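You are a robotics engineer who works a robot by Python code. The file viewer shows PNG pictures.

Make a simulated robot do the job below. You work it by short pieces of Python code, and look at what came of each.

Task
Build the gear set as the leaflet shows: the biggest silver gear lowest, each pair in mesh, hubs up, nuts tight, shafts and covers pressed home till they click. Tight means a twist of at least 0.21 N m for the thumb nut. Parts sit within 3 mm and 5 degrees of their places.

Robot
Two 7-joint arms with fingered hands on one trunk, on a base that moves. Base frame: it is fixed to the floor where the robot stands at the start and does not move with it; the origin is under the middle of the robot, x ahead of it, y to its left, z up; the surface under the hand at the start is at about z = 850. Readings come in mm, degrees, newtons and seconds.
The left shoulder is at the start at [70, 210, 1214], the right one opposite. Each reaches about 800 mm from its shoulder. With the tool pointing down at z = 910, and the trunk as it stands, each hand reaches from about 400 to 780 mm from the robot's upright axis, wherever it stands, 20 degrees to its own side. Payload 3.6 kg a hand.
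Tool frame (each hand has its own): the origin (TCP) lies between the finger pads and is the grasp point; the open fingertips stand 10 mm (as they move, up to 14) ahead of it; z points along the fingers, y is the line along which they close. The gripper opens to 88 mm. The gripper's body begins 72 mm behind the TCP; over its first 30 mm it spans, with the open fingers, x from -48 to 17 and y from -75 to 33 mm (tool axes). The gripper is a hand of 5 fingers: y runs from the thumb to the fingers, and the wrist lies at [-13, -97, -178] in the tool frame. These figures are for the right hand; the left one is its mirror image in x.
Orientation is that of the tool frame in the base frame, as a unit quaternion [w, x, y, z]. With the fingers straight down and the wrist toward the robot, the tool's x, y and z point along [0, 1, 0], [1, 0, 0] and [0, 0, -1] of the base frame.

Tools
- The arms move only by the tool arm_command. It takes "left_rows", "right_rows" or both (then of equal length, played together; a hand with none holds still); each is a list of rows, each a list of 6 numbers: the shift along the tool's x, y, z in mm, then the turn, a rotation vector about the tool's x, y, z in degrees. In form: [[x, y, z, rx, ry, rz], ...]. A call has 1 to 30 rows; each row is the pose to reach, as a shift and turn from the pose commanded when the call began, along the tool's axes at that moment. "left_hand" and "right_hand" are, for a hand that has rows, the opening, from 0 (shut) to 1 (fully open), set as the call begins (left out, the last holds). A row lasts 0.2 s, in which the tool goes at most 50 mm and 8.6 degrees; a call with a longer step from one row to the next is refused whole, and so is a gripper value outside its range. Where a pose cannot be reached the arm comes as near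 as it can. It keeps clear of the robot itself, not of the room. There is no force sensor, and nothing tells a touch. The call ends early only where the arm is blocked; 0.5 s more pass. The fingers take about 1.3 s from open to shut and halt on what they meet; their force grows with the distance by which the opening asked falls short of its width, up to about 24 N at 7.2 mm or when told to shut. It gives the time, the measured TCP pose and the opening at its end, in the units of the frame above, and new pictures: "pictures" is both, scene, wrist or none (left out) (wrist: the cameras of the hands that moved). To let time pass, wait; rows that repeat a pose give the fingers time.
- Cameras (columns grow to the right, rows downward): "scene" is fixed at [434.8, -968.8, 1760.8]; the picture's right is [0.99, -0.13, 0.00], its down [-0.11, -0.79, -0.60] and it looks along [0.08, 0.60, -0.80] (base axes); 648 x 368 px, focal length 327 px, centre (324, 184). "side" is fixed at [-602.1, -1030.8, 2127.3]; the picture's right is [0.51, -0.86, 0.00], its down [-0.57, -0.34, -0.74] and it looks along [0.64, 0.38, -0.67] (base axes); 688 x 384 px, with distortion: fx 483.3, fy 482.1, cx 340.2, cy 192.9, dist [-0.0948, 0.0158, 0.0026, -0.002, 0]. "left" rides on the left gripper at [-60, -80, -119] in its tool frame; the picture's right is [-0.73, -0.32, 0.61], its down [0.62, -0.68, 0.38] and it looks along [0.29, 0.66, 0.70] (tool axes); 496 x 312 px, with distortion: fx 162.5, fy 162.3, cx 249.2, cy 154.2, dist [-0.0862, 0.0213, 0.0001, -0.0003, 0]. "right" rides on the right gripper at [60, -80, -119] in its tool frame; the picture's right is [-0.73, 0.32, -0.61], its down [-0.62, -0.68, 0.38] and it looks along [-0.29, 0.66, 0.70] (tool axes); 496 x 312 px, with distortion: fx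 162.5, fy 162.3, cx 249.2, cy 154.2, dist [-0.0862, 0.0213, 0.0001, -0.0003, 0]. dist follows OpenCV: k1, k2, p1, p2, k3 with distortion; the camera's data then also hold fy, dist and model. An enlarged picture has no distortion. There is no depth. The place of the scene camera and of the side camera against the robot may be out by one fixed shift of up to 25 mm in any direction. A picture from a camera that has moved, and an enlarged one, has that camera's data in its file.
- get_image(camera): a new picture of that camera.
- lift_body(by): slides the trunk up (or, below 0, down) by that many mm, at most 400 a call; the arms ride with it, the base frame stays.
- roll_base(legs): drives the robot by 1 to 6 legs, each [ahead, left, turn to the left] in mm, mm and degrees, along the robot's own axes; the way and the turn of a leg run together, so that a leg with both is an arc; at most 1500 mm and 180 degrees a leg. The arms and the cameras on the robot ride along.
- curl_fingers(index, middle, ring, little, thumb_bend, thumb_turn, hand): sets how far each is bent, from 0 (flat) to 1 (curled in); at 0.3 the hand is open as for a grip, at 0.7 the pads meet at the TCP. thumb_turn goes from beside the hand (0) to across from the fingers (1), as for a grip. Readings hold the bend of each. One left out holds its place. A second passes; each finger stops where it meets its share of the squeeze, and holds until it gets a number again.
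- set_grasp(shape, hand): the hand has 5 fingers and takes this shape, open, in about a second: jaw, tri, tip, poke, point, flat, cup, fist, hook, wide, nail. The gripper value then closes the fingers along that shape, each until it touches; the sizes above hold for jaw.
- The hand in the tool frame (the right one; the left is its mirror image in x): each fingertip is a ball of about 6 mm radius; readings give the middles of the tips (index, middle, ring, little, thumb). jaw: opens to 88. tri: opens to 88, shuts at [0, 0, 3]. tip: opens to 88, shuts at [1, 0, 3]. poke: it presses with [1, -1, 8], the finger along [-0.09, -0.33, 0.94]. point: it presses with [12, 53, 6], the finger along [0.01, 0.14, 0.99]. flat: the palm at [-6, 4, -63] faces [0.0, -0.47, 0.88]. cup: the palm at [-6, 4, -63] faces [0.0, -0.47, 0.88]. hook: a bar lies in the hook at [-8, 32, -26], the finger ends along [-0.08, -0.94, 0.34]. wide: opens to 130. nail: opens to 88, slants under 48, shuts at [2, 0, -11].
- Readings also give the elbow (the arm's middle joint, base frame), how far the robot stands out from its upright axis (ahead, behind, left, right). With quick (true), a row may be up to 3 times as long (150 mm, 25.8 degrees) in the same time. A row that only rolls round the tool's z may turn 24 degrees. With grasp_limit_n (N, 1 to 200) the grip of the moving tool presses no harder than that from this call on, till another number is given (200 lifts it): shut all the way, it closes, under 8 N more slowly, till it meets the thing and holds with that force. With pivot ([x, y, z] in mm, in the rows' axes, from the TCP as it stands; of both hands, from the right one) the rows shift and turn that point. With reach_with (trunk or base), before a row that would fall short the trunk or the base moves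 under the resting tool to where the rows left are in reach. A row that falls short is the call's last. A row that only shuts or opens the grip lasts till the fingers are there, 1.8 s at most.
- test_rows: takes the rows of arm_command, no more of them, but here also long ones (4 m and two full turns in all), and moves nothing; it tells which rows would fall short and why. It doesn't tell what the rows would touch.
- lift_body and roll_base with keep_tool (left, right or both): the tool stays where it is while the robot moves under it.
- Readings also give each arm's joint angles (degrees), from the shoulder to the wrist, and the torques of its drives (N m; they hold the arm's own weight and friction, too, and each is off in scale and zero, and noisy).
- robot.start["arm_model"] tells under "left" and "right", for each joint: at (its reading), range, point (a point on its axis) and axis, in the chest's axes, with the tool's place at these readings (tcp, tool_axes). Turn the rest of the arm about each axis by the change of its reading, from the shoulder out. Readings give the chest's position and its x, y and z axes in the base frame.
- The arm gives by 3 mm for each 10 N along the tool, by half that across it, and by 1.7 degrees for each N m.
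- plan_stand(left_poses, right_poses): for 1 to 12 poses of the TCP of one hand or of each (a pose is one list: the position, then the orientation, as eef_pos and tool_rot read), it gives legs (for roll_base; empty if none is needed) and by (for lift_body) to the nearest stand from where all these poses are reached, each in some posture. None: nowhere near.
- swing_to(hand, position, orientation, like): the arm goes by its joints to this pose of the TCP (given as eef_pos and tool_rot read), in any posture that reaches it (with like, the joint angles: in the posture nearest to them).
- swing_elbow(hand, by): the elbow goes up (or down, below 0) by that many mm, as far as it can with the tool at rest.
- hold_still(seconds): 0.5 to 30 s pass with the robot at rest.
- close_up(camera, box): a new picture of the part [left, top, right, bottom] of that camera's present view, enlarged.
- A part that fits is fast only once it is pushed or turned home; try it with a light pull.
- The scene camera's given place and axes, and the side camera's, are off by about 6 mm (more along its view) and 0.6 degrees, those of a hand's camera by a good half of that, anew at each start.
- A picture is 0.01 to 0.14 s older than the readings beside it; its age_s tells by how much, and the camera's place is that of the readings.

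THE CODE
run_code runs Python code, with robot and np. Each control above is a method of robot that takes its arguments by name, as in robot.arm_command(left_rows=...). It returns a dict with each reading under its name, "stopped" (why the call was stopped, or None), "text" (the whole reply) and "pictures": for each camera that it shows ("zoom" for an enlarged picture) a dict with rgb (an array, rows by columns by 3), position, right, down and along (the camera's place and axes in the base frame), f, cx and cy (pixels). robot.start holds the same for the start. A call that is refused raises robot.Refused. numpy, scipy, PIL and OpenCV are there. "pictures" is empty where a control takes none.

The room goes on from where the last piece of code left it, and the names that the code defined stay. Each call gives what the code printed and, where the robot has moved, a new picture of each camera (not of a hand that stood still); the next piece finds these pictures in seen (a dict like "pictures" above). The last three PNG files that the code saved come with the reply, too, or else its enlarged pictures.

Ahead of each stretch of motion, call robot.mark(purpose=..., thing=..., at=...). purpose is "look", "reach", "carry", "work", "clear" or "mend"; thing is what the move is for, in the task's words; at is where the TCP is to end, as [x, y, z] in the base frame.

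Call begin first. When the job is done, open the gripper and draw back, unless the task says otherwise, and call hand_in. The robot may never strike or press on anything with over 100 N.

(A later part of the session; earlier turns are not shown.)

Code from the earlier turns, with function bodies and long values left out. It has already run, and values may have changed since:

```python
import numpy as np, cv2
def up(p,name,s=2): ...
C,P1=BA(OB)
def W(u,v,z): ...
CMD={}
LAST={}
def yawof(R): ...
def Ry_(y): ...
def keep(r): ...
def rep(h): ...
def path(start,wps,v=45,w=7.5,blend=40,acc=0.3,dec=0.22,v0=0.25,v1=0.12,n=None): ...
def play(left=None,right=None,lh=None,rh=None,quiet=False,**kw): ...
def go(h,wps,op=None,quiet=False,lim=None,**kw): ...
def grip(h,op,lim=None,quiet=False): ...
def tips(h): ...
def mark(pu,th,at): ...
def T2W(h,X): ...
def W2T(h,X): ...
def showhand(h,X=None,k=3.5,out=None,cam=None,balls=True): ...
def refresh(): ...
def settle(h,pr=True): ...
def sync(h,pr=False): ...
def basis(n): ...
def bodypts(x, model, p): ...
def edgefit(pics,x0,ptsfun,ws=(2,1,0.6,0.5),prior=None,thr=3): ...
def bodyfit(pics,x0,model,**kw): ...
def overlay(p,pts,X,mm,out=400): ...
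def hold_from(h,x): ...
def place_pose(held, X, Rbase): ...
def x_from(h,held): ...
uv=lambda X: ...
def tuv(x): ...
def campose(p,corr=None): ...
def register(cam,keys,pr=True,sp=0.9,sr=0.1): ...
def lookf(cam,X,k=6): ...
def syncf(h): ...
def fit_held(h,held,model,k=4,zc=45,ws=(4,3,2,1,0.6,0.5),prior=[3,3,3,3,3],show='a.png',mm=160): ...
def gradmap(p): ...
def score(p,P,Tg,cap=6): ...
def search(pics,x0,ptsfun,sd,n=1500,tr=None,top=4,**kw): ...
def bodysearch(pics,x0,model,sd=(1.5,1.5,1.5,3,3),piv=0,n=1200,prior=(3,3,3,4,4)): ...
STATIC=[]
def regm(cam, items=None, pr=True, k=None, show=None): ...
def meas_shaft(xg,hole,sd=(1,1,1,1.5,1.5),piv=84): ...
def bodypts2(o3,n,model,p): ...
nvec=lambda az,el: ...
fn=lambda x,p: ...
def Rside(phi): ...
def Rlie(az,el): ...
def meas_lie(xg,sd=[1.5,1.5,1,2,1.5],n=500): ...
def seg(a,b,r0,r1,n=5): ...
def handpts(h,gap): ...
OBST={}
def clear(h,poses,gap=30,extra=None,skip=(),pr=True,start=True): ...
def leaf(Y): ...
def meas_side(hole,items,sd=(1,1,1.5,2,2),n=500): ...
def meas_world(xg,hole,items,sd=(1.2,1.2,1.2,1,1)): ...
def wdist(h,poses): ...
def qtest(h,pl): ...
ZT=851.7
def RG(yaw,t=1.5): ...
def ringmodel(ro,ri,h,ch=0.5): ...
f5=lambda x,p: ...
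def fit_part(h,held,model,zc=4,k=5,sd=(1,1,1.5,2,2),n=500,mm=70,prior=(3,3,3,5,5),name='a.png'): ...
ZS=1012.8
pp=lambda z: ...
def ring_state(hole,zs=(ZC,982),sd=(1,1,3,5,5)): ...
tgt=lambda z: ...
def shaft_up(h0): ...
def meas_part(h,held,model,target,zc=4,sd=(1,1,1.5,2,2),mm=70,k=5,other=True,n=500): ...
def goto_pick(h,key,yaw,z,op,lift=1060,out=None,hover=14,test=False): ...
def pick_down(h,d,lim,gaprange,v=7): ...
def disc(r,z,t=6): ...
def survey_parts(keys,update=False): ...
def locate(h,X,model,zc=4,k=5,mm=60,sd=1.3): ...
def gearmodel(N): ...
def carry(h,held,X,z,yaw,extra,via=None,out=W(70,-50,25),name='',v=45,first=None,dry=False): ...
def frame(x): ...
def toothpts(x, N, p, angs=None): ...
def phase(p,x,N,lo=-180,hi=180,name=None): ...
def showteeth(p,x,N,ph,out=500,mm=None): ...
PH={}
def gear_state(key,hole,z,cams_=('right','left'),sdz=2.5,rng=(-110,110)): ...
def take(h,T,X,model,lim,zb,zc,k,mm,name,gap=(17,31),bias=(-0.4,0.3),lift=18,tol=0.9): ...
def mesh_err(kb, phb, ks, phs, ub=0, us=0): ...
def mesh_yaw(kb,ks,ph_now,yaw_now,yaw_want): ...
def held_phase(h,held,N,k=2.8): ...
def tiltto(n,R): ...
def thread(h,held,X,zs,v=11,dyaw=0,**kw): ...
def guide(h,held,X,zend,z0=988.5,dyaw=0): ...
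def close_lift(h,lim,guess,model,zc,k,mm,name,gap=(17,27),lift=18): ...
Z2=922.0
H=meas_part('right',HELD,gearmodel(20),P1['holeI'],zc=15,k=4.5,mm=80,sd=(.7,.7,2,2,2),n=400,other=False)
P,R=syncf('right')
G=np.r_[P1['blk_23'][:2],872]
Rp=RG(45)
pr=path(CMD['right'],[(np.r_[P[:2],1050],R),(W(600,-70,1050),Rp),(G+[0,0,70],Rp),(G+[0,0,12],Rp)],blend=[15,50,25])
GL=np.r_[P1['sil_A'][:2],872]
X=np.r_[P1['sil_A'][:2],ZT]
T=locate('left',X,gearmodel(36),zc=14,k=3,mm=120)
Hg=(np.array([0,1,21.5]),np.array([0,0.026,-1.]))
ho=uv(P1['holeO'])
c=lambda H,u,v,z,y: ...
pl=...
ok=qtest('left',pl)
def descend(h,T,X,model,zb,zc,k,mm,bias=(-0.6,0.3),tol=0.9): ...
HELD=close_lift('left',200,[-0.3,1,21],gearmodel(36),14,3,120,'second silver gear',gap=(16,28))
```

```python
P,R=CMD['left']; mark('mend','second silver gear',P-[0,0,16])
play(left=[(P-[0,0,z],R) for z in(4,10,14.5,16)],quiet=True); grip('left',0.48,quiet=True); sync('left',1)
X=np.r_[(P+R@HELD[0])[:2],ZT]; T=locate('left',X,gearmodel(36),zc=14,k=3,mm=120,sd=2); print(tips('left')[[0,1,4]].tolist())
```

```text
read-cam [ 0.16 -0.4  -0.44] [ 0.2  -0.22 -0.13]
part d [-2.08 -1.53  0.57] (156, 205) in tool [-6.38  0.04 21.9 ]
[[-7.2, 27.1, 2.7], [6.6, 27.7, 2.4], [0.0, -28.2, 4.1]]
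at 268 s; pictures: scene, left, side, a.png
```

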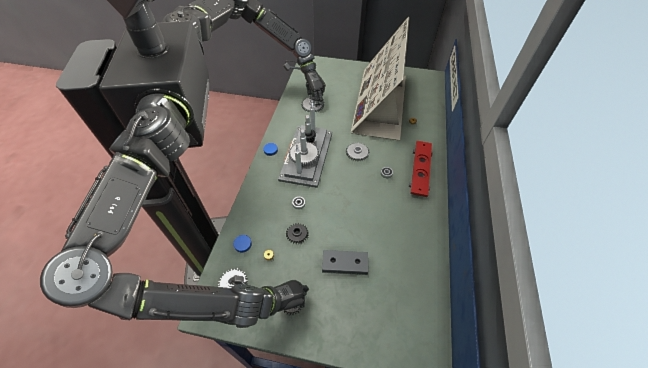

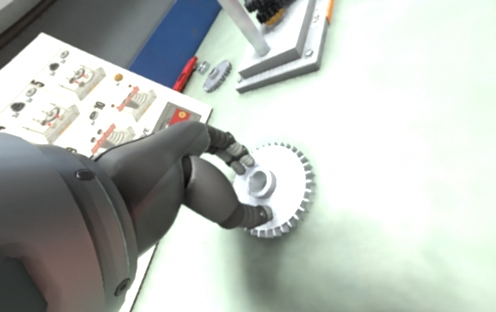

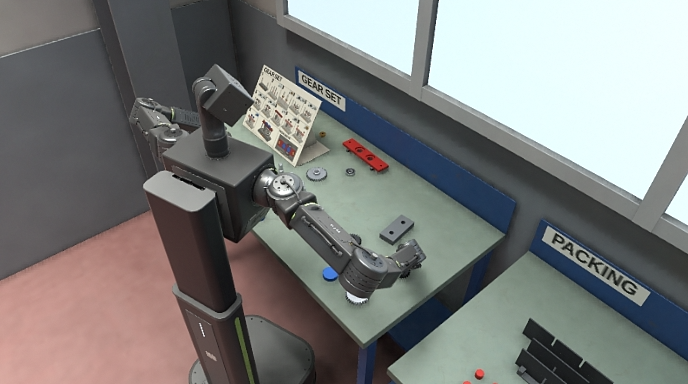

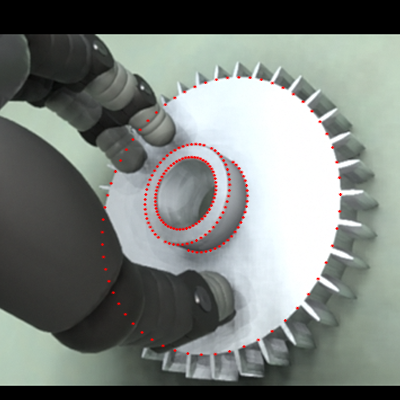

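```python
def centre(h,T,X,model,want,zc,k,mm,tol=(0.6,1.5,0.7),tries=2):
    for i in range(tries+1):
        d=T-np.array(want)
        if (np.abs(d)<tol).all() or i==tries: break
        G=T2W(h,d); R=CMD[h][1]
        if np.linalg.norm(d)>4: go(h,[(G,R)],v=7,quiet=True)
        else: play(**{h:[(G,R)]},quiet=True)
        sync(h); T=locate(h,np.r_[X[:2],X[2]],model,zc=zc,k=k,mm=mm)
    return T
X=np.r_[T2W('left',T)[:2],ZT]
T=centre('left',T,X,gearmodel(36),[0.5,0,20.6],14,3,120)
HELD=close_lift('left',20,[0.5,1,21.5],gearmodel(36),14,3,120,'second silver gear',gap=(16,28))
```

```text
part d [ 0.62  0.51 -0.1 ] (147, 205) in tool [ 0.11  1.23 21.16]
closed 23.6 [[-7.6, 22.2, 3.1], [6.7, 21.4, 3.0], [0.2, -17.2, 2.7]]
left t 272.9 uvz [475.64 297.96 890.5 ] yaw -44.86 tilt [ 0.9  -0.78] | meas-cmd [ 0.32 -1.04 -0.22] [ 0.14 -0.05  0.01] gap 23.6 q [  85   73 -118   94  131  -35  -74] 
  read-cam [ 1.08 -0.39  0.34] [ 0.13 -0.21 -0.1 ]
held [ 0.33  2.93 21.33] [0.4  2.05] (116, 205) at [477.16 296.17 868.9 ] tilt [ 0.98 -0.18]
[[-7.8, 20.2, 3.7], [8.3, 19.8, 2.7], [-0.3, -13.6, 1.8]] tip radii [18.56 18.01 17.2 ]
at 273 s; pictures: scene, left, side, a.png
```

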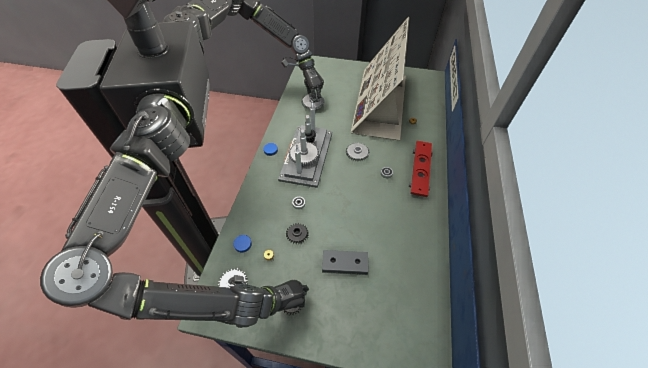

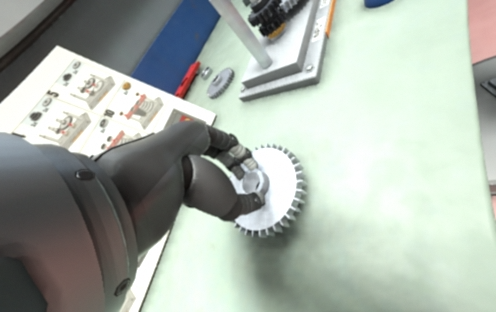

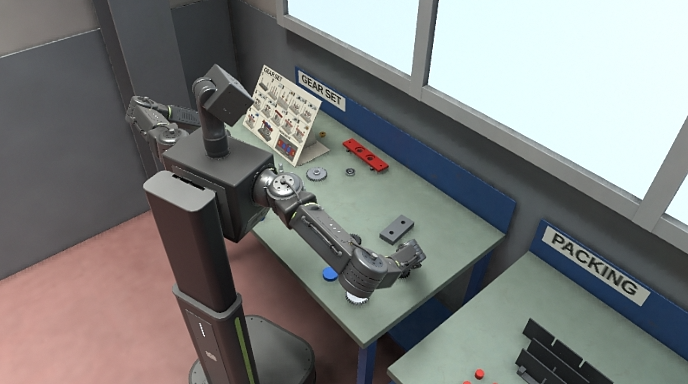

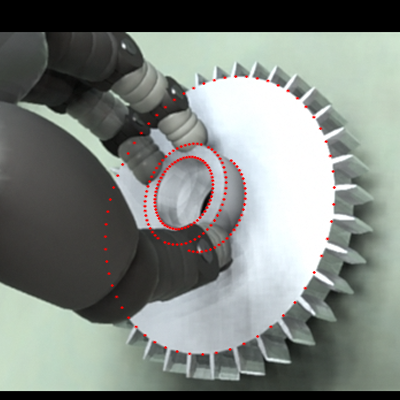

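```python
ph=held_phase('left',HELD,36,3); yw=mesh_yaw('blk_20','sil_A',ph,yawof(CMD['left'][1]),-45); print(yw)
mark('carry','second silver gear',c(HELD,ho[0],ho[1],ZS+6,yw)[0])
go('left',[c(HELD,495,205,1025,yw)],v=22,v0=0.2,acc=0.2,dec=0.2,v1=0.2); sync('left',1); print(tips('left')[[0,1,4]].tolist()); assert LAST['left_finger_gap']>12
HELD=fit_part('left',HELD,gearmodel(36),zc=14,k=3,mm=120,sd=(1,.7,1,1.5,1),n=300)
```

```text
phase (4.45, 2.0905240998087753) yaw -44.75418348758579
-45.288839239620074
left t 275.9 uvz [ 492.54  206.46 1046.3 ] yaw -45.46 tilt [ 2.14 -0.83] | meas-cmd [ 0.48 -0.82  0.09] [ 0.35 -0.41 -0.14] gap 22.6 q [ 104   77 -113  118  108  -46  -33] 
  read-cam [0.84 0.23 0.57] [ 0.03 -0.12 -0.05]
[[-7.5, 19.6, 3.3], [8.3, 19.8, 2.7], [1.5, -14.0, 1.3]]
held [ 1.16  2.55 21.89] [-0.65  2.1 ] (104, 205) at [ 495.09  204.89 1023.97] tilt [-1.02 -1.07]
at 276 s; pictures: scene, left, side, a.png
```

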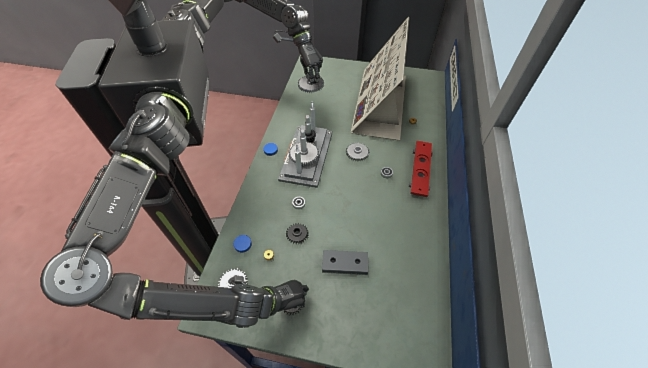

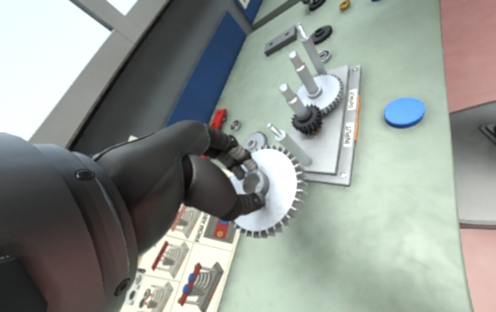

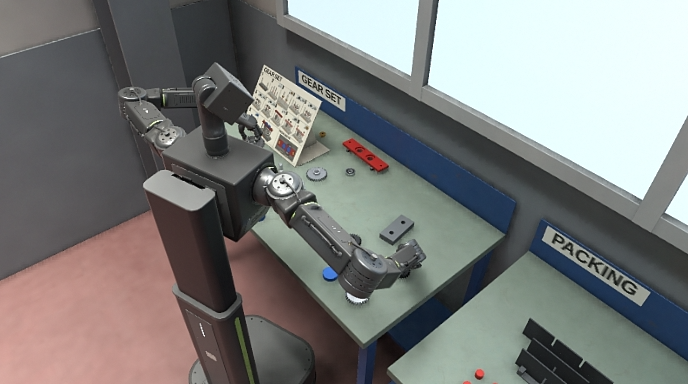

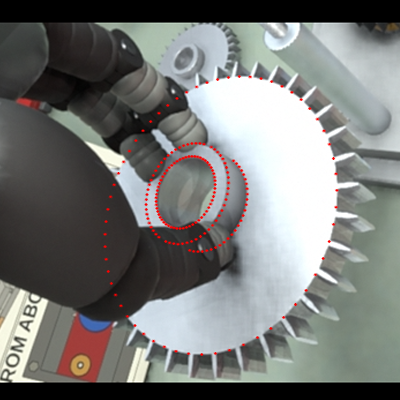

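```python
pl=path(CMD['left'],[c(HELD,500,175,1031,yw),c(HELD,ho[0]-1,ho[1]+8,1028,yw),c(HELD,ho[0],ho[1],ZS+6,yw)],v=26,blend=[10,5],v0=0.2,acc=0.2,dec=0.2,v1=0.15)
clear('left',pl,20,disc(47.5,15.7),skip=('table',))
play(left=pl); sync('left',1); print(tips('left')[[0,1,4]].tolist()); assert LAST['left_finger_gap']>12
HELD=meas_part('left',HELD,gearmodel(36),P1['holeO'],zc=14,k=3,mm=120,other='scene',sd=(1,1,1,1.5,1.5))
ph=held_phase('left',HELD,36,3); me=mesh_err('blk_20',PH['blk_20'][0],'sil_A',ph); print('mesh err',me)
```

```text
clear: [('shO', (5.8, 13, 'held')), ('postIstud', (9.7, 7, 'held')), ('shI', (13.3, 11, 'held')), ('postOstud', (21.6, 13, 'held')), ('postO', (35.3, 13, 'held'))]
left t 279.7 uvz [ 514.06  -19.19 1040.1 ] yaw -45.78 tilt [ 1.13 -2.26] | meas-cmd [-1.25 -1.34 -0.49] [-0.3  -0.13 -0.51] gap 22.6 q [ 103   43 -113  132   66  -38   36] 
  read-cam [ 0.86 -0.32 -0.95] [-0.18 -0.18 -0.16]
[[-7.5, 19.6, 3.3], [7.2, 19.4, 3.1], [-0.9, -15.2, 2.2]]
  regm left [-0.27  0.98 -0.33  0.12  0.   -0.1 ] (298, 544)
one cam: off [-3.12 -0.88] z 1018.7 tilt [0.4  1.77] (102, 205)
  regm scene [ 0.65  0.6  -2.81  0.01 -0.02 -0.04] (316, 754)
two cams: off [-2.8  -0.85] z 1018.5 tilt [-0.06  1.55] (178, 410)
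held [ 0.44  2.4  22.69] [0.09 1.14]
phase (7.5, 2.180137550670236) yaw -45.62556197331514
mesh err 0.33611111111111125
at 280 s; pictures: scene, left, side, a.png
```

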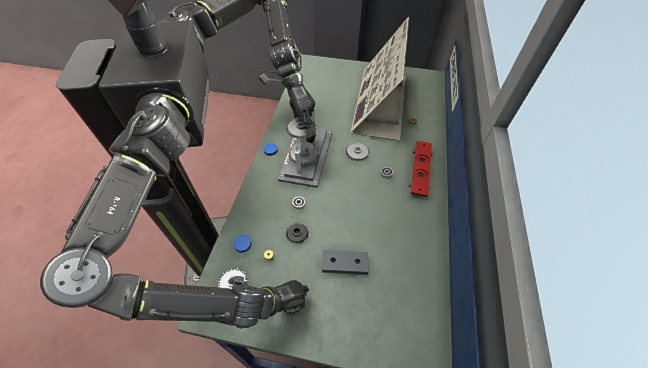

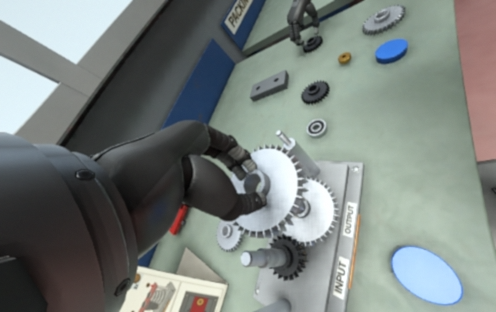

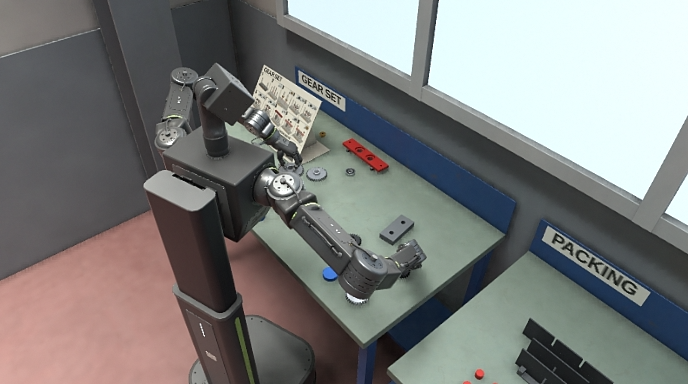

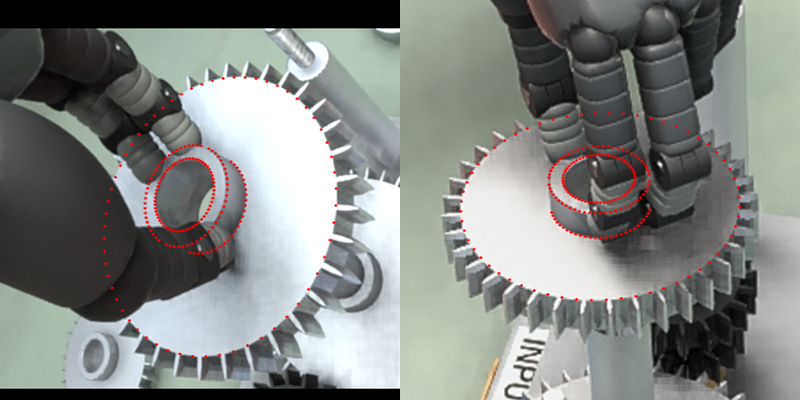

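```python
thread('left',HELD,P1['holeO'],[ZS+2.5,990],v=9,dyaw=-me*10)
HELD=meas_part('left',HELD,gearmodel(36),P1['holeO'],zc=14,k=3,mm=120,other='scene',sd=(.7,.7,.7,1,1),n=300)
ph=held_phase('left',HELD,36,3); me=mesh_err('blk_20',PH['blk_20'][0],'sil_A',ph); print('mesh err',me,tips('left')[[0,1,4]].tolist())
```

```text
left t 281.6 uvz [ 516.71  -15.6  1013.8 ] yaw -48.95 tilt [ 0.86 -0.56] | meas-cmd [0.62 2.16 1.16] [ 0.24 -0.04  0.07] gap 22.6 q [ 102   41 -116  129   65  -35   32] 
  regm left [-1.29 -0.03 -0.44  0.04  0.16  0.02] (380, 544)
one cam: off [0.29 1.9 ] z 990.3 tilt [1.45 0.1 ] (103, 205)
  regm scene [ 0.88 -0.82 -1.37 -0.06 -0.05  0.01] (289, 754)
two cams: off [0.71 1.91] z 990.3 tilt [0.39 0.08] (190, 410)
held [ 0.96  2.47 22.67] [0.34 1.11]
phase (1.85, 2.149968027615497) yaw -48.968758638139576
mesh err -0.22888888888889003 [[-7.5, 19.6, 3.3], [7.1, 20.1, 3.2], [0.5, -15.4, 2.0]]
at 282 s; pictures: scene, left, side, a.png
```

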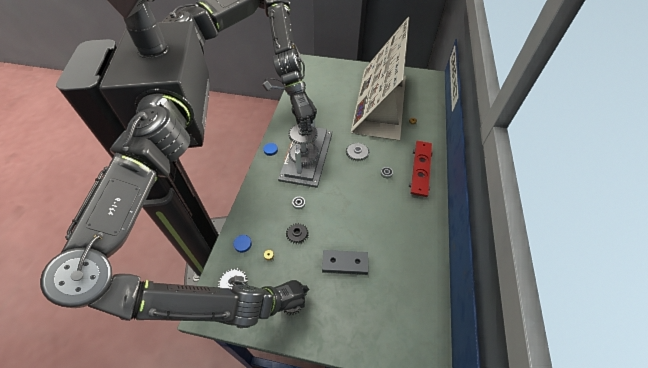

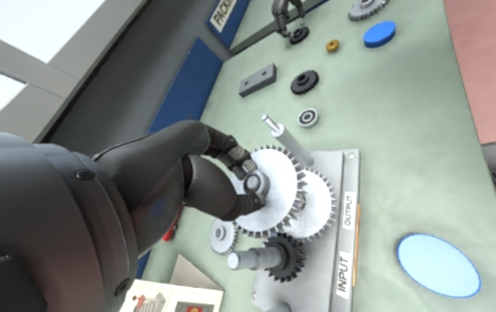

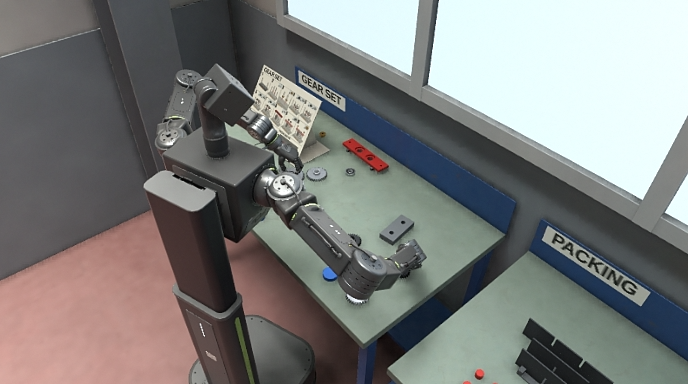

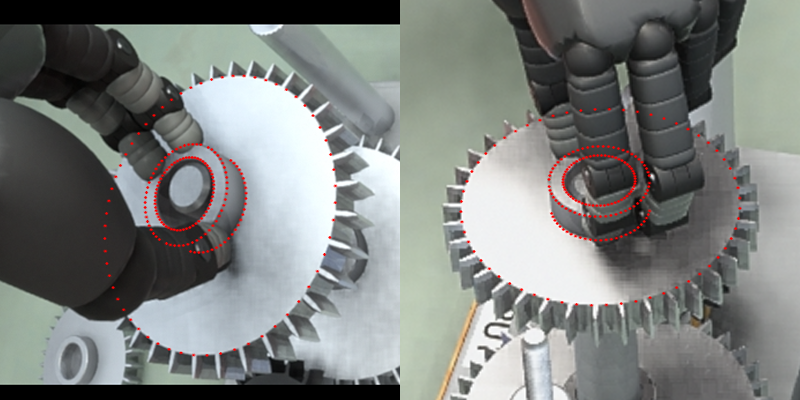

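```python
mark('carry','second silver gear onto the output shaft',np.r_[P1['holeO'][:2],962])
guide('left',HELD,P1['holeO'],940,dyaw=-me*10)
sync('left',1); print(tips('left')[[0,1,4]].tolist(),LAST['left_joint torques'],LAST['stopped'])
H2=meas_part('left',HELD,gearmodel(36),P1['holeO'],zc=14,k=3,mm=120,other='scene')
ph=held_phase('left',H2,36,3); print('mesh err',mesh_err('blk_20',PH['blk_20'][0],'sil_A',ph))
```

```text
left t 284.4 uvz [515.94 -18.21 961.4 ] yaw -46.75 tilt [ 1.2  -0.21] | meas-cmd [ 0.42  0.02 -1.21] [ 0.37 -0.19 -0.06] gap 22.1 q [  92   39 -116  127   50  -36   40] 
  read-cam [ 0.29  0.09 -0.3 ] [-0.01 -0.22 -0.22]
[[-6.5, 19.0, 2.4], [7.1, 20.1, 3.2], [1.7, -14.7, 1.6]] [13.21, 0.79, 5.62, 0.39, -0.48, 1.0, 0.14] None
  regm left [-0.21 -0.49 -0.17  0.08  0.05 -0.01] (337, 544)
one cam: off [ 0.02 -0.16] z 939.6 tilt [-0.15 -0.38] (90, 205)
  regm scene [ 0.43  0.69  0.1   0.03 -0.03  0.01] (303, 754)
two cams: off [ 0.23 -0.18] z 939.4 tilt [-0.38 -0.28] (172, 410)
held [ 1.34  2.31 22.71] [-0.    0.85]
phase (3.25, 2.463763761802869) yaw -46.586786033660246
mesh err -0.08888888888888946
at 284 s; pictures: scene, left, side, a.png
```

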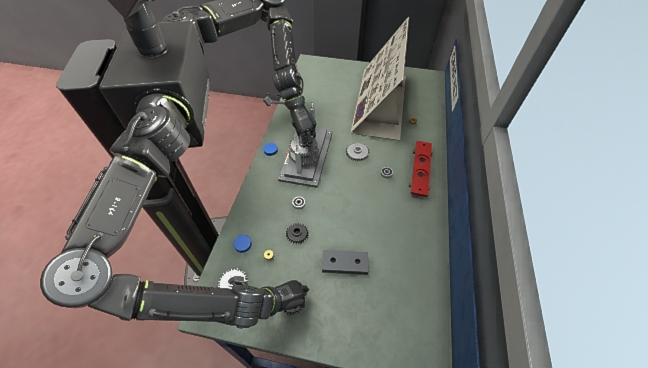

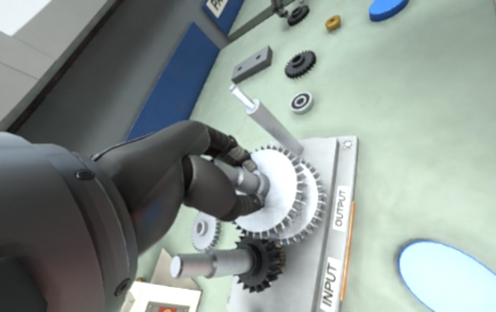

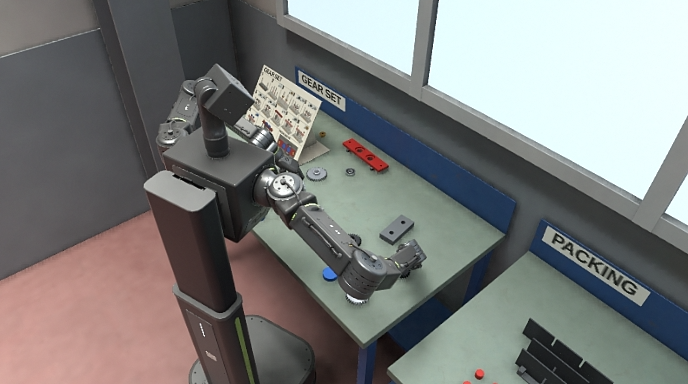

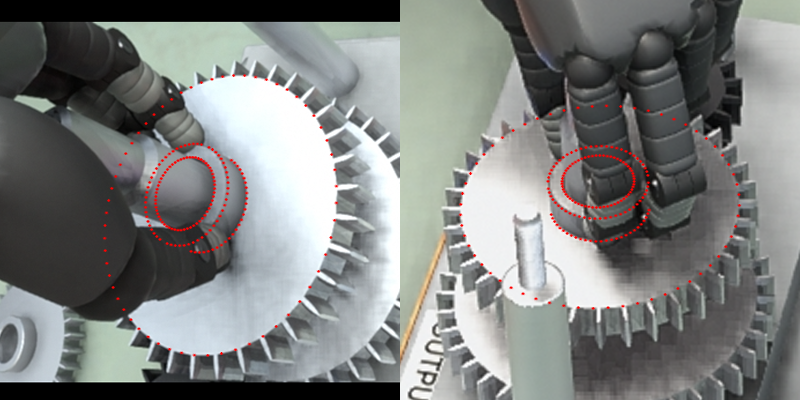

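```python
mark('clear','second silver gear',CMD['left'][0])
grip('left',0.5)
STATIC[3]=(STATIC[3][0],shaft_up(60),85)
x=gear_state('sil_A',P1['holeO'],922,cams_=('left','scene'))
print(mesh_err('blk_20',PH['blk_20'][0],'sil_A',PH['sil_A'][0]))
```

```text
left t 286.0 uvz [516.79 -20.03 962.8 ] yaw -46.73 tilt [ 1.32 -0.4 ] | meas-cmd [ 1.19 -1.13  0.7 ] [-0.06 -0.36 -0.14] gap 44.8 q [  92   39 -116  127   50  -36   40] 
sil_A off [-0.18 -0.12] z-seat 0.24 tilt [-0.07 -0.02] (206, 410)
  phase [(6.5, 1.59), (6.4, 1.4)] pitch 10.00
0.2361111111111116
at 286 s; pictures: scene, left, side, a.png
```

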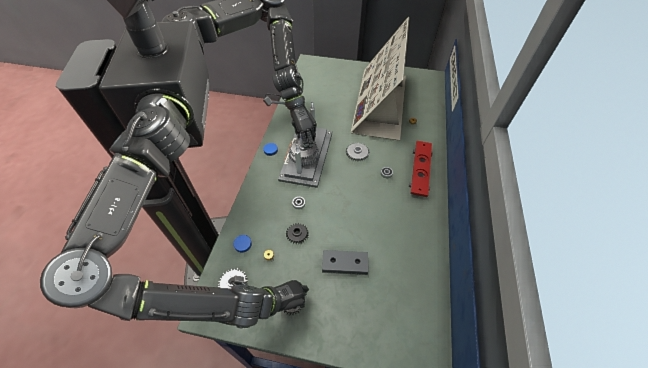

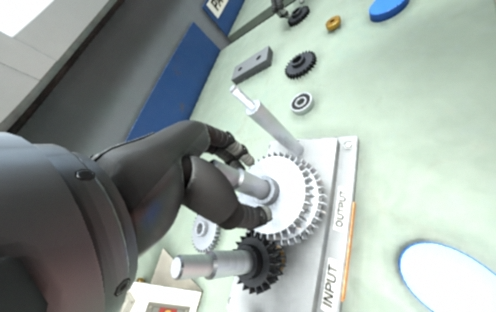

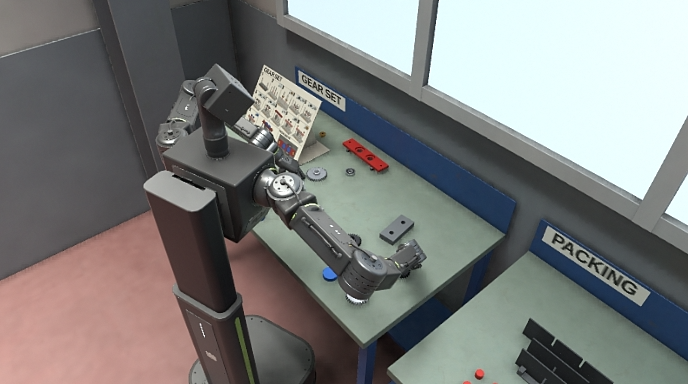

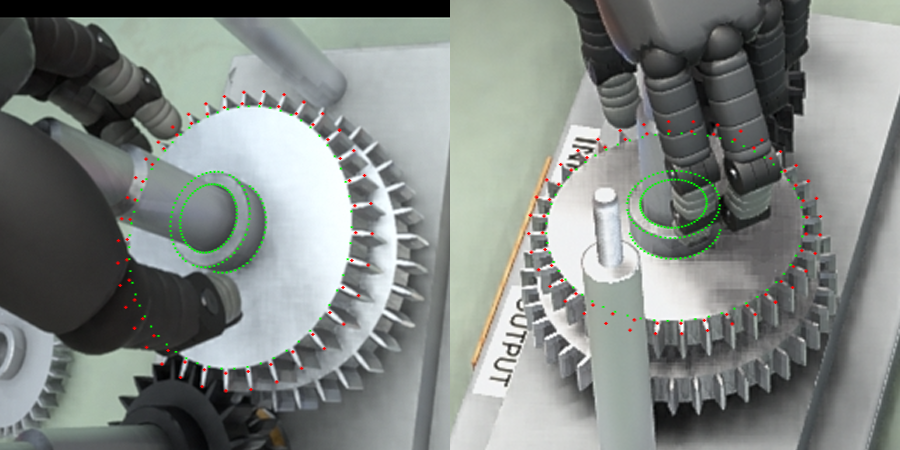

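```python
import os
sync('right',1)
Xb=np.r_[P1['blk_23'][:2],ZT]
T=locate('right',Xb,gearmodel(23),zc=14,k=3.5,mm=90)
print(tips('right'))
P,R=CMD['left']
wl=[(P+[0,0,30],R),(np.r_[P[:2],1050],R),(W(490,150,1060),R),(W(477,302,990),Ry_(-45))]
pll=path(CMD['left'],wl,blend=[10,15,50]); o=clear('left',pll,44); print(len(pll),wdist('left',pll))
```

```text
read-cam [ 0.42 -0.59 -0.05] [-0.04 -0.11  0.02]
part d [ 0.09 -0.57 -0.04] (139, 205) in tool [-0.48 -1.19 30.87]
[[  7.   23.6   3.1]
 [ -7.3  23.6   3.2]
 [-21.2  -5.8 -46.4]
 [-30.1  -5.9 -52.5]
 [  0.  -25.4   1.5]]
clear: [('shO', (3.7, 0, [22, 10, -40])), ('postO', (23.6, 0, [-8, 39, -25])), ('postIstud', (25.4, 7, [-7, 29, 3])), ('shI', (26.2, 0, [0, -46, -60])), ('postOstud', (28.6, 0, [-8, 39, -25]))]
13 (299, 426)
at 286 s; pictures: a.png
```

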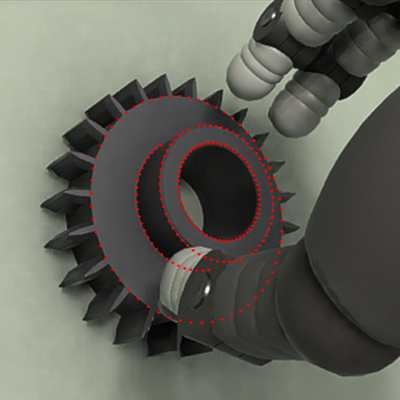

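```python
G=T2W('right',[T[0]-0.3,T[1]+0.3,T[2]-20.6]); plr=path(CMD['right'],[(G,CMD['right'][1])],v=7)
mark('reach','third black gear',G)
play(left=pll,right=plr)
sync('right',1); T=locate('right',Xb,gearmodel(23),zc=14,k=3.5,mm=90)
```

```text
left t 289.9 uvz [477.82 301.7  988.7 ] yaw -45.08 tilt [ 0.34 -0.33] | meas-cmd [ 0.82 -0.3  -1.3 ] [-0.33 -0.34 -0.08] gap 44.8 q [ 101   79 -118  101  122  -48  -60] 
right t 289.9 uvz [ 602.78 -510.86  872.7 ] yaw 45.07 tilt [1.36 1.34] | meas-cmd [-0.27  0.69  0.45] [-0.   -0.11  0.02] gap 35.5 q [ 104  113 -138  106  110  -28  -55] 
  read-cam [-0.64 -0.73  0.7 ] [-0.   -0.2  -0.07]
part d [ 0.63  0.21 -1.3 ] (131, 205) in tool [-0.27 -0.62 21.59]
at 290 s; pictures: scene, right, left, side, a.png
```

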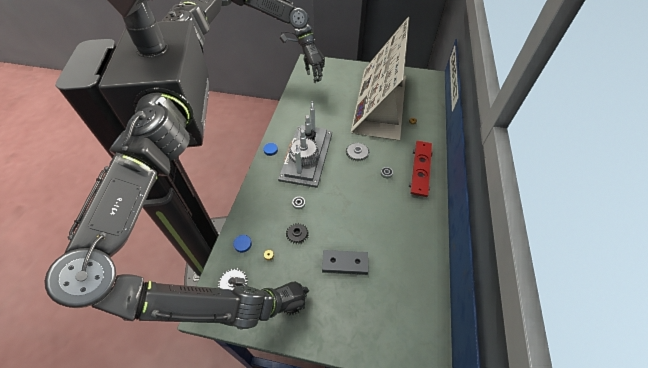

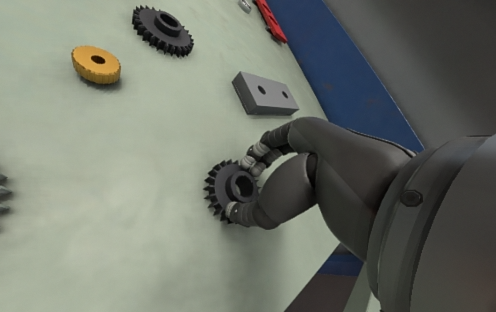

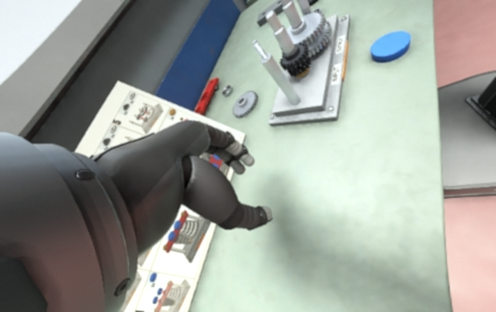

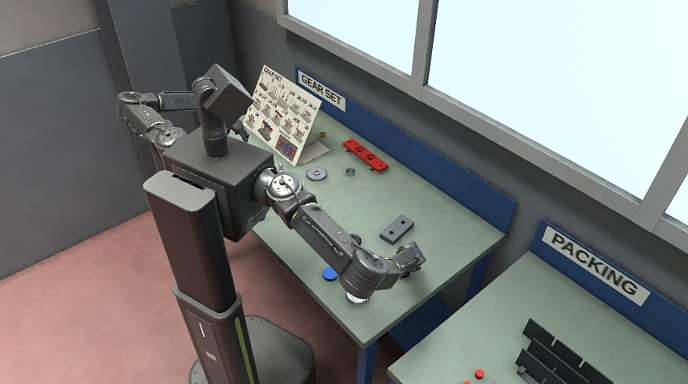

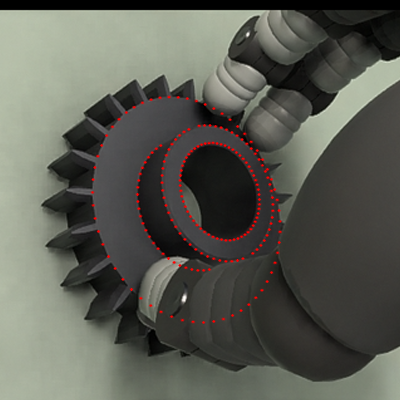

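```python
d=T-np.array([0.3,-0.5,20.6]); play(right=[(T2W('right',d),CMD['right'][1])],quiet=True)
HELD=close_lift('right',13,[0.3,1.5,20.7],gearmodel(23),14,3.5,90,'third black gear')
```

```text
closed 23.0 [[8.2, 15.5, 2.4], [-8.3, 14.4, 2.7], [0.3, -20.2, 2.1]]
right t 293.8 uvz [ 602.8  -511.81  889.9 ] yaw 45.17 tilt [1.42 1.09] | meas-cmd [-0.96 -1.21  0.89] [-0.19 -0.25  0.03] gap 21.8 q [ 102  115 -133  108  108  -30  -52] 
  read-cam [-0.26 -0.19  0.1 ] [-0.19 -0.13  0.12]
held [-0.42 -1.38 21.3 ] [-0.2   0.99] (114, 205) at [ 602.84 -512.44  868.46] tilt [-0.4  -0.67]
[[8.2, 15.5, 2.4], [-8.3, 14.4, 2.7], [0.3, -20.2, 2.1]] tip radii [18.7  17.33 19.15]
at 294 s; pictures: scene, right, side, a.png
```

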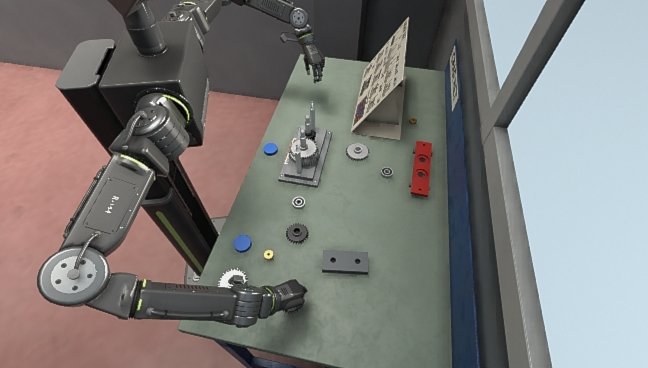

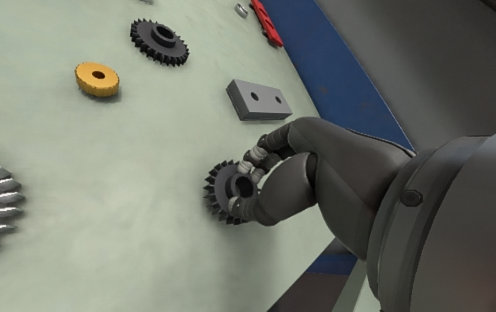

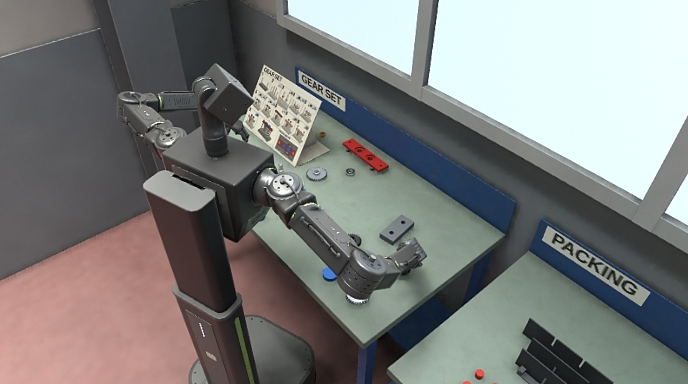

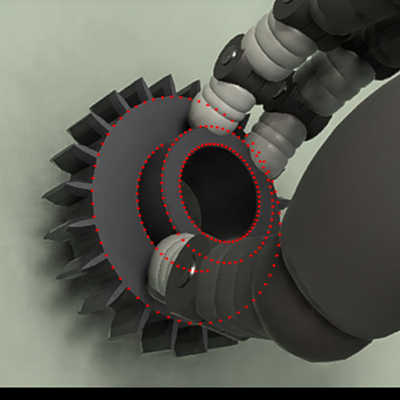

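```python
print(disc(31.5,21.3)[:3],disc(31.5,21.3).shape)
pl=carry('right',HELD,P1['holeI'],ZS+5,45,disc(31.5,21.3),via=[(W(610,-230,1065),RG(45))],out=W(40,-50,28),name='third black gear onto the input shaft',v=38,dry=True)
for p,R in pl: print(uv(p).round(),end=' ')
```

```text
[[25.5   0.   21.3   6.  ]
 [23.96  8.72 21.3   6.  ]
 [19.53 16.39 21.3   6.  ]] (54, 4)
clear: [('shI', (-1.3, 22, 'held')), ('shO', (23.0, 19, 'held')), ('postOstud', (33.3, 16, 'held')), ('postIstud', (33.4, 22, 'held')), ('postI', (37.7, 22, 'held'))]
23 (254, 398)
[ 603. -510.  895.] [ 602. -506.  908.] [ 601. -500.  928.] [ 601. -488.  954.] [ 601. -460.  977.] [ 602. -428.  994.] [ 603. -395. 1007.] [ 605. -361. 1019.] [ 606. -327. 1031.] [ 607. -292. 1043.] [ 607. -258. 1053.] [ 606. -223. 1062.] [ 601. -187. 1065.] [ 593. -152. 1066.] [ 585. -117. 1066.] [ 577.  -82. 1066.] [ 568.  -47. 1066.] [ 558.  -12. 1065.] [ 545.   17. 1062.] [ 531.   36. 1057.] [ 521.   49. 1051.] [ 519.   51. 1042.] [ 519.   51. 1039.]
at 294 s; pictures: none, as the robot has not moved
```

```python
carry('right',HELD,P1['holeI'],ZS+5,45,disc(31.5,15.3),via=[(W(625,-230,1062),RG(45))],out=W(40,-50,25),name='third black gear onto the input shaft',v=38)
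HELD=meas_part('right',HELD,gearmodel(23),P1['holeI'],zc=14,k=3.5,mm=90,other='scene')
```

```text
clear: [('shI', (4.7, 22, 'held')), ('shO', (26.9, 18, 'held')), ('postIstud', (33.8, 22, 'held')), ('postOstud', (38.8, 16, 'held')), ('postI', (41.7, 22, 'held'))]
23 (267, 398)
right t 299.4 uvz [ 520.48   51.39 1039.6 ] yaw 45.07 tilt [1.   0.25] | meas-cmd [ 1.71 -0.03  0.48] [-0.31 -0.16  0.06] gap 21.3 q [ 102   12 -107  120   53  -70   94] 
  read-cam [ 0.37 -0.45 -0.05] [-0.18 -0.1   0.18]
[[6.7, 16.4, 3.0], [-7.1, 15.0, 3.0], [-0.5, -19.2, 2.0]] [13.65, 1.96, 6.66, -0.44, -0.63, -0.03, 0.04]
  regm right [ 0.67 -0.05  0.16  0.06 -0.11  0.07] (357, 524)
one cam: off [1.58 0.57] z 1018.4 tilt [0.5  1.18] (113, 205)
  regm scene [-0.44 -0.75  1.18 -0.03  0.02 -0.04] (203, 734)
two cams: off [1.54 0.5 ] z 1018.4 tilt [0.53 1.36] (126, 410)
held [-0.33 -1.51 21.38] [0.4 2.2]
at 299 s; pictures: scene, right, side, a.png
```

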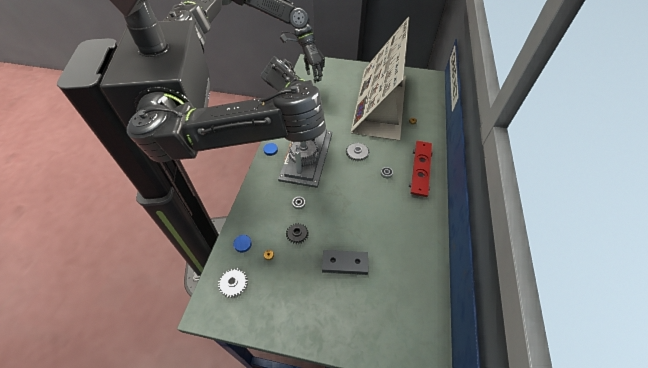

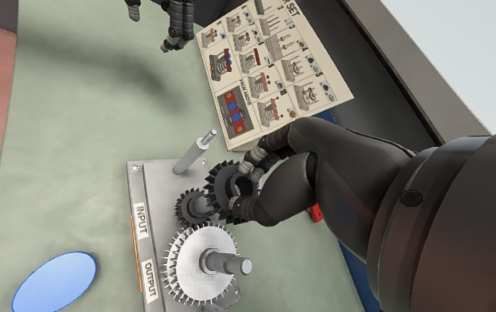

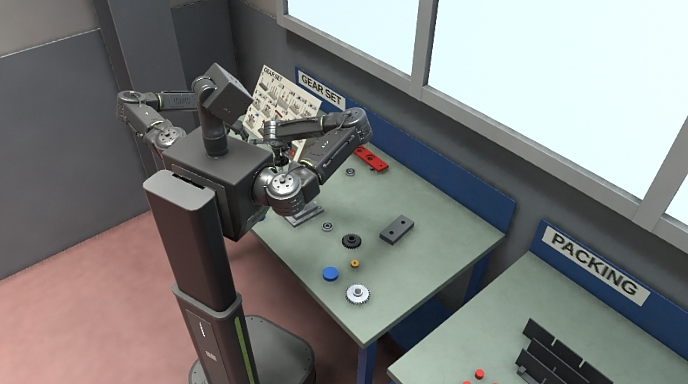

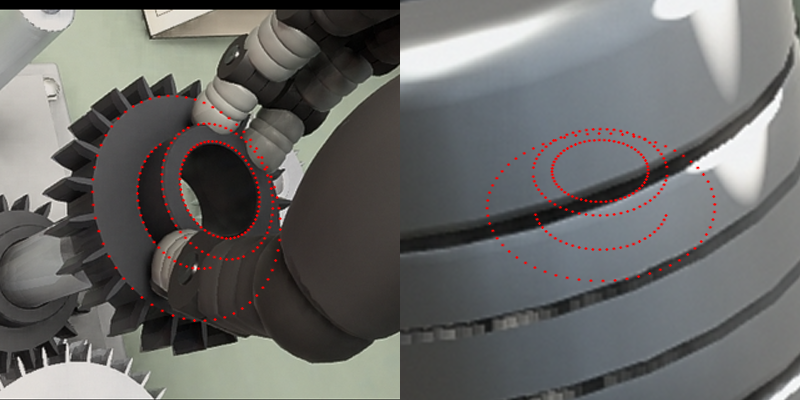

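```python
thread('right',HELD,P1['holeI'],[1015,990.5]); sync('right',1)
HELD=meas_part('right',HELD,gearmodel(23),P1['holeI'],zc=14,k=3.5,mm=90,other='left')
```

```text
right t 301.0 uvz [ 518.73   51.52 1012.  ] yaw 44.97 tilt [1.44 1.67] | meas-cmd [-0.02  0.55  0.08] [-0.17 -0.17  0.06] gap 21.4 q [  98   12 -110  120   46  -69   97] 
  read-cam [-0.25 -1.87 -0.51] [-0.24  0.06  0.05]
  regm right [-0.05  1.68 -0.35 -0.02 -0.11 -0.01] (402, 524)
one cam: off [-0.19  0.95] z 990.3 tilt [-0.18 -0.23] (118, 205)
  regm left [-0.62 -0.78  0.02 -0.04  0.11  0.05] (265, 524)
two cams: off [-0.34  0.95] z 990.6 tilt [-0.15 -0.29] (226, 410)
held [-0.22 -1.45 21.16] [0.32 1.96]
at 301 s; pictures: scene, right, side, a.png
```

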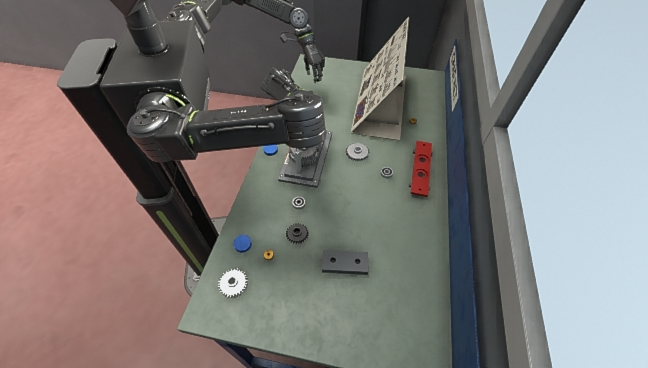

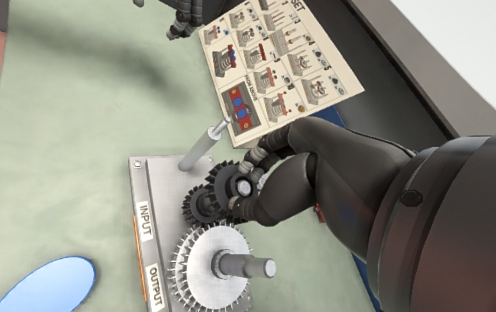

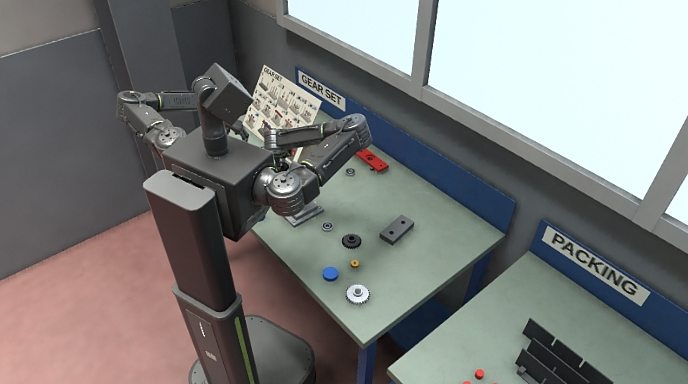

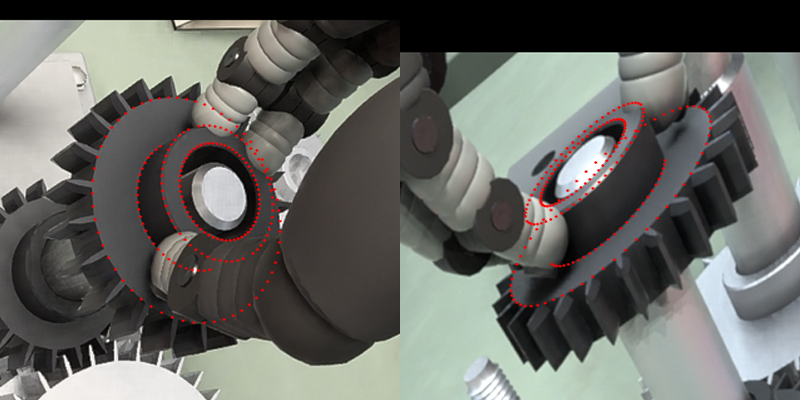

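```python
mark('carry','third black gear onto the input shaft',np.r_[P1['holeI'][:2],966])
guide('right',HELD,P1['holeI'],945); sync('right',1); print(tips('right')[[0,1,4]].tolist())
H2=meas_part('right',HELD,gearmodel(23),P1['holeI'],zc=14,k=3.5,mm=90,other='left')
z=x_from('right',H2)[2]; assert z<948
mark('clear','third black gear',CMD['right'][0]); grip('right',0.45)
STATIC[2]=(STATIC[2][0],shaft_up(82),95)
x=gear_state('blk_23',P1['holeI'],944)
```

```text
right t 303.5 uvz [517.66  49.44 965.5 ] yaw 45.06 tilt [0.96 1.66] | meas-cmd [-1.17 -1.5  -0.7 ] [0.05 0.2  0.12] gap 20.9 q [  92   11 -114  117   38  -68   99] 
  read-cam [-0.44 -0.85  0.34] [-0.12 -0.03  0.09]
[[6.7, 16.4, 3.0], [-8.3, 15.7, 2.4], [-0.5, -19.2, 2.0]]
  regm right [ 0.58 -0.54  0.21 -0.11 -0.07  0.01] (397, 524)
one cam: off [0.33 0.05] z 943.2 tilt [ 0.33 -0.51] (102, 205)
  regm left [-0.79 -0.92  1.07  0.07  0.09  0.13] (297, 524)
two cams: off [-0.33 -0.22] z 944.1 tilt [ 0.67 -0.29] (176, 410)
held [-0.14 -1.19 21.23] [-0.05  2.03]
right t 305.1 uvz [517.55  48.87 965.3 ] yaw 45.06 tilt [0.96 1.66] | meas-cmd [-0.95 -1.58 -0.1 ] [-0.03 -0.17  0.13] gap 40.2 q [  92   11 -114  117   38  -68   99] 
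blk_23 off [-0.19 -0.23] z-seat -0.13 tilt [ 0.12 -0.34] (213, 410)
  phase [(4.85, 1.09), (4.6, 1.45)] pitch 15.65
at 305 s; pictures: scene, right, side, a.png
```

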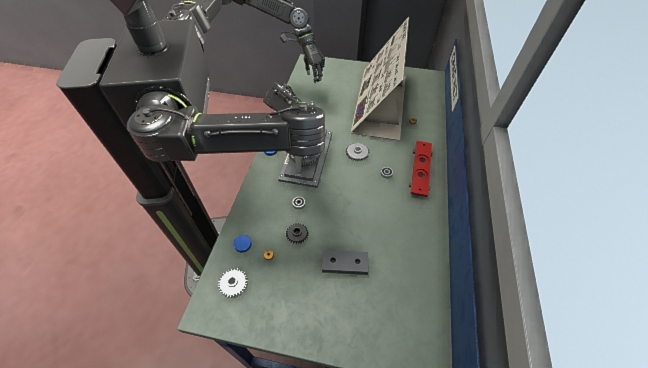

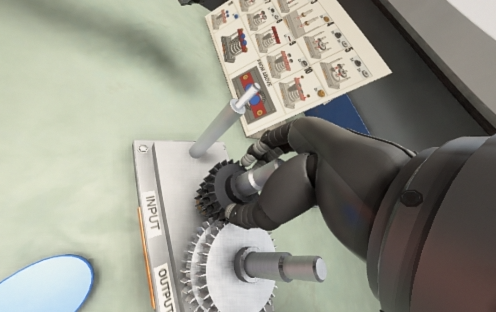

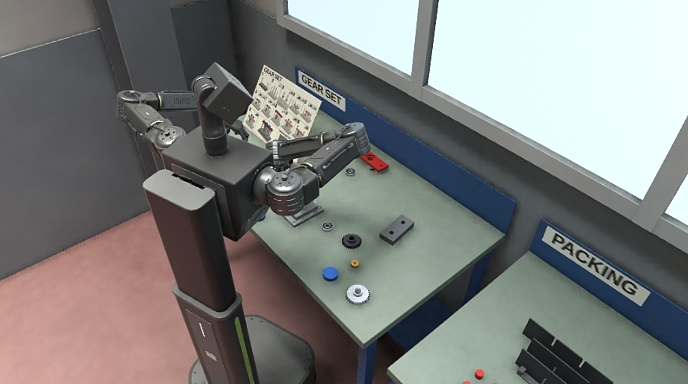

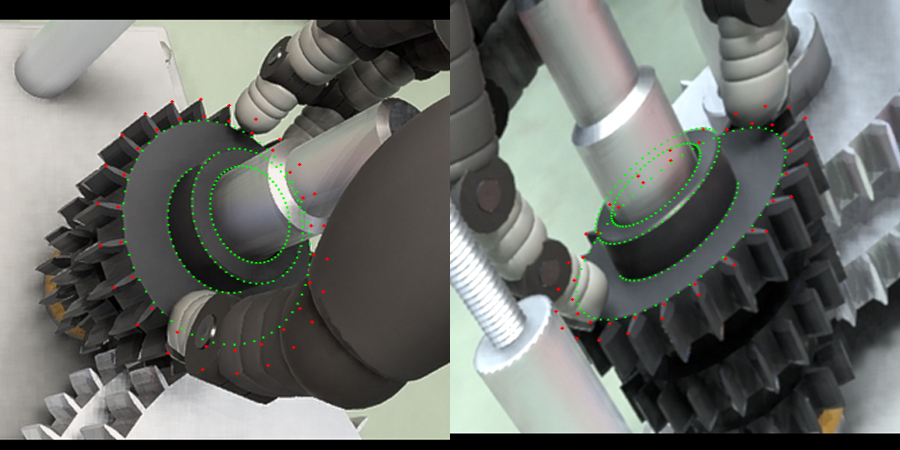

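```python
OBST['g2s']=('cyl',P1['holeO'],47.5,934); OBST['g3b']=('cyl',P1['holeI'],31.5,956)
print(uv(P1['sil_B']))
pl=goto_pick('right','sil_B',45,872.4,0.47,lift=1050,hover=12,test=True)
for p,R in pl: print(uv(p).round(),end=' ')
```

```text
[697.94  70.14 873.7 ]
clear: [('g3b', (3.2, 0, [0, -28, 2])), ('shI', (5.8, 0, [-21, -6, -47])), ('shO', (25.7, 0, [0, -45, -60])), ('g2s', (25.9, 0, [0, -28, 2])), ('postI', (26.2, 0, [8, 38, -25]))]
12 (349, 512)
test: every row is in reach (349, 512)
[519.  50. 976.] [ 519.   50. 1000.] [ 519.   50. 1036.] [ 555.   54. 1050.] [ 598.   59. 1048.] [ 635.   63. 1028.] [662.  66. 996.] [684.  69. 959.] [696.  70. 928.] [698.  70. 904.] [698.  70. 890.] [698.  70. 884.]
at 305 s; pictures: scene, side
```

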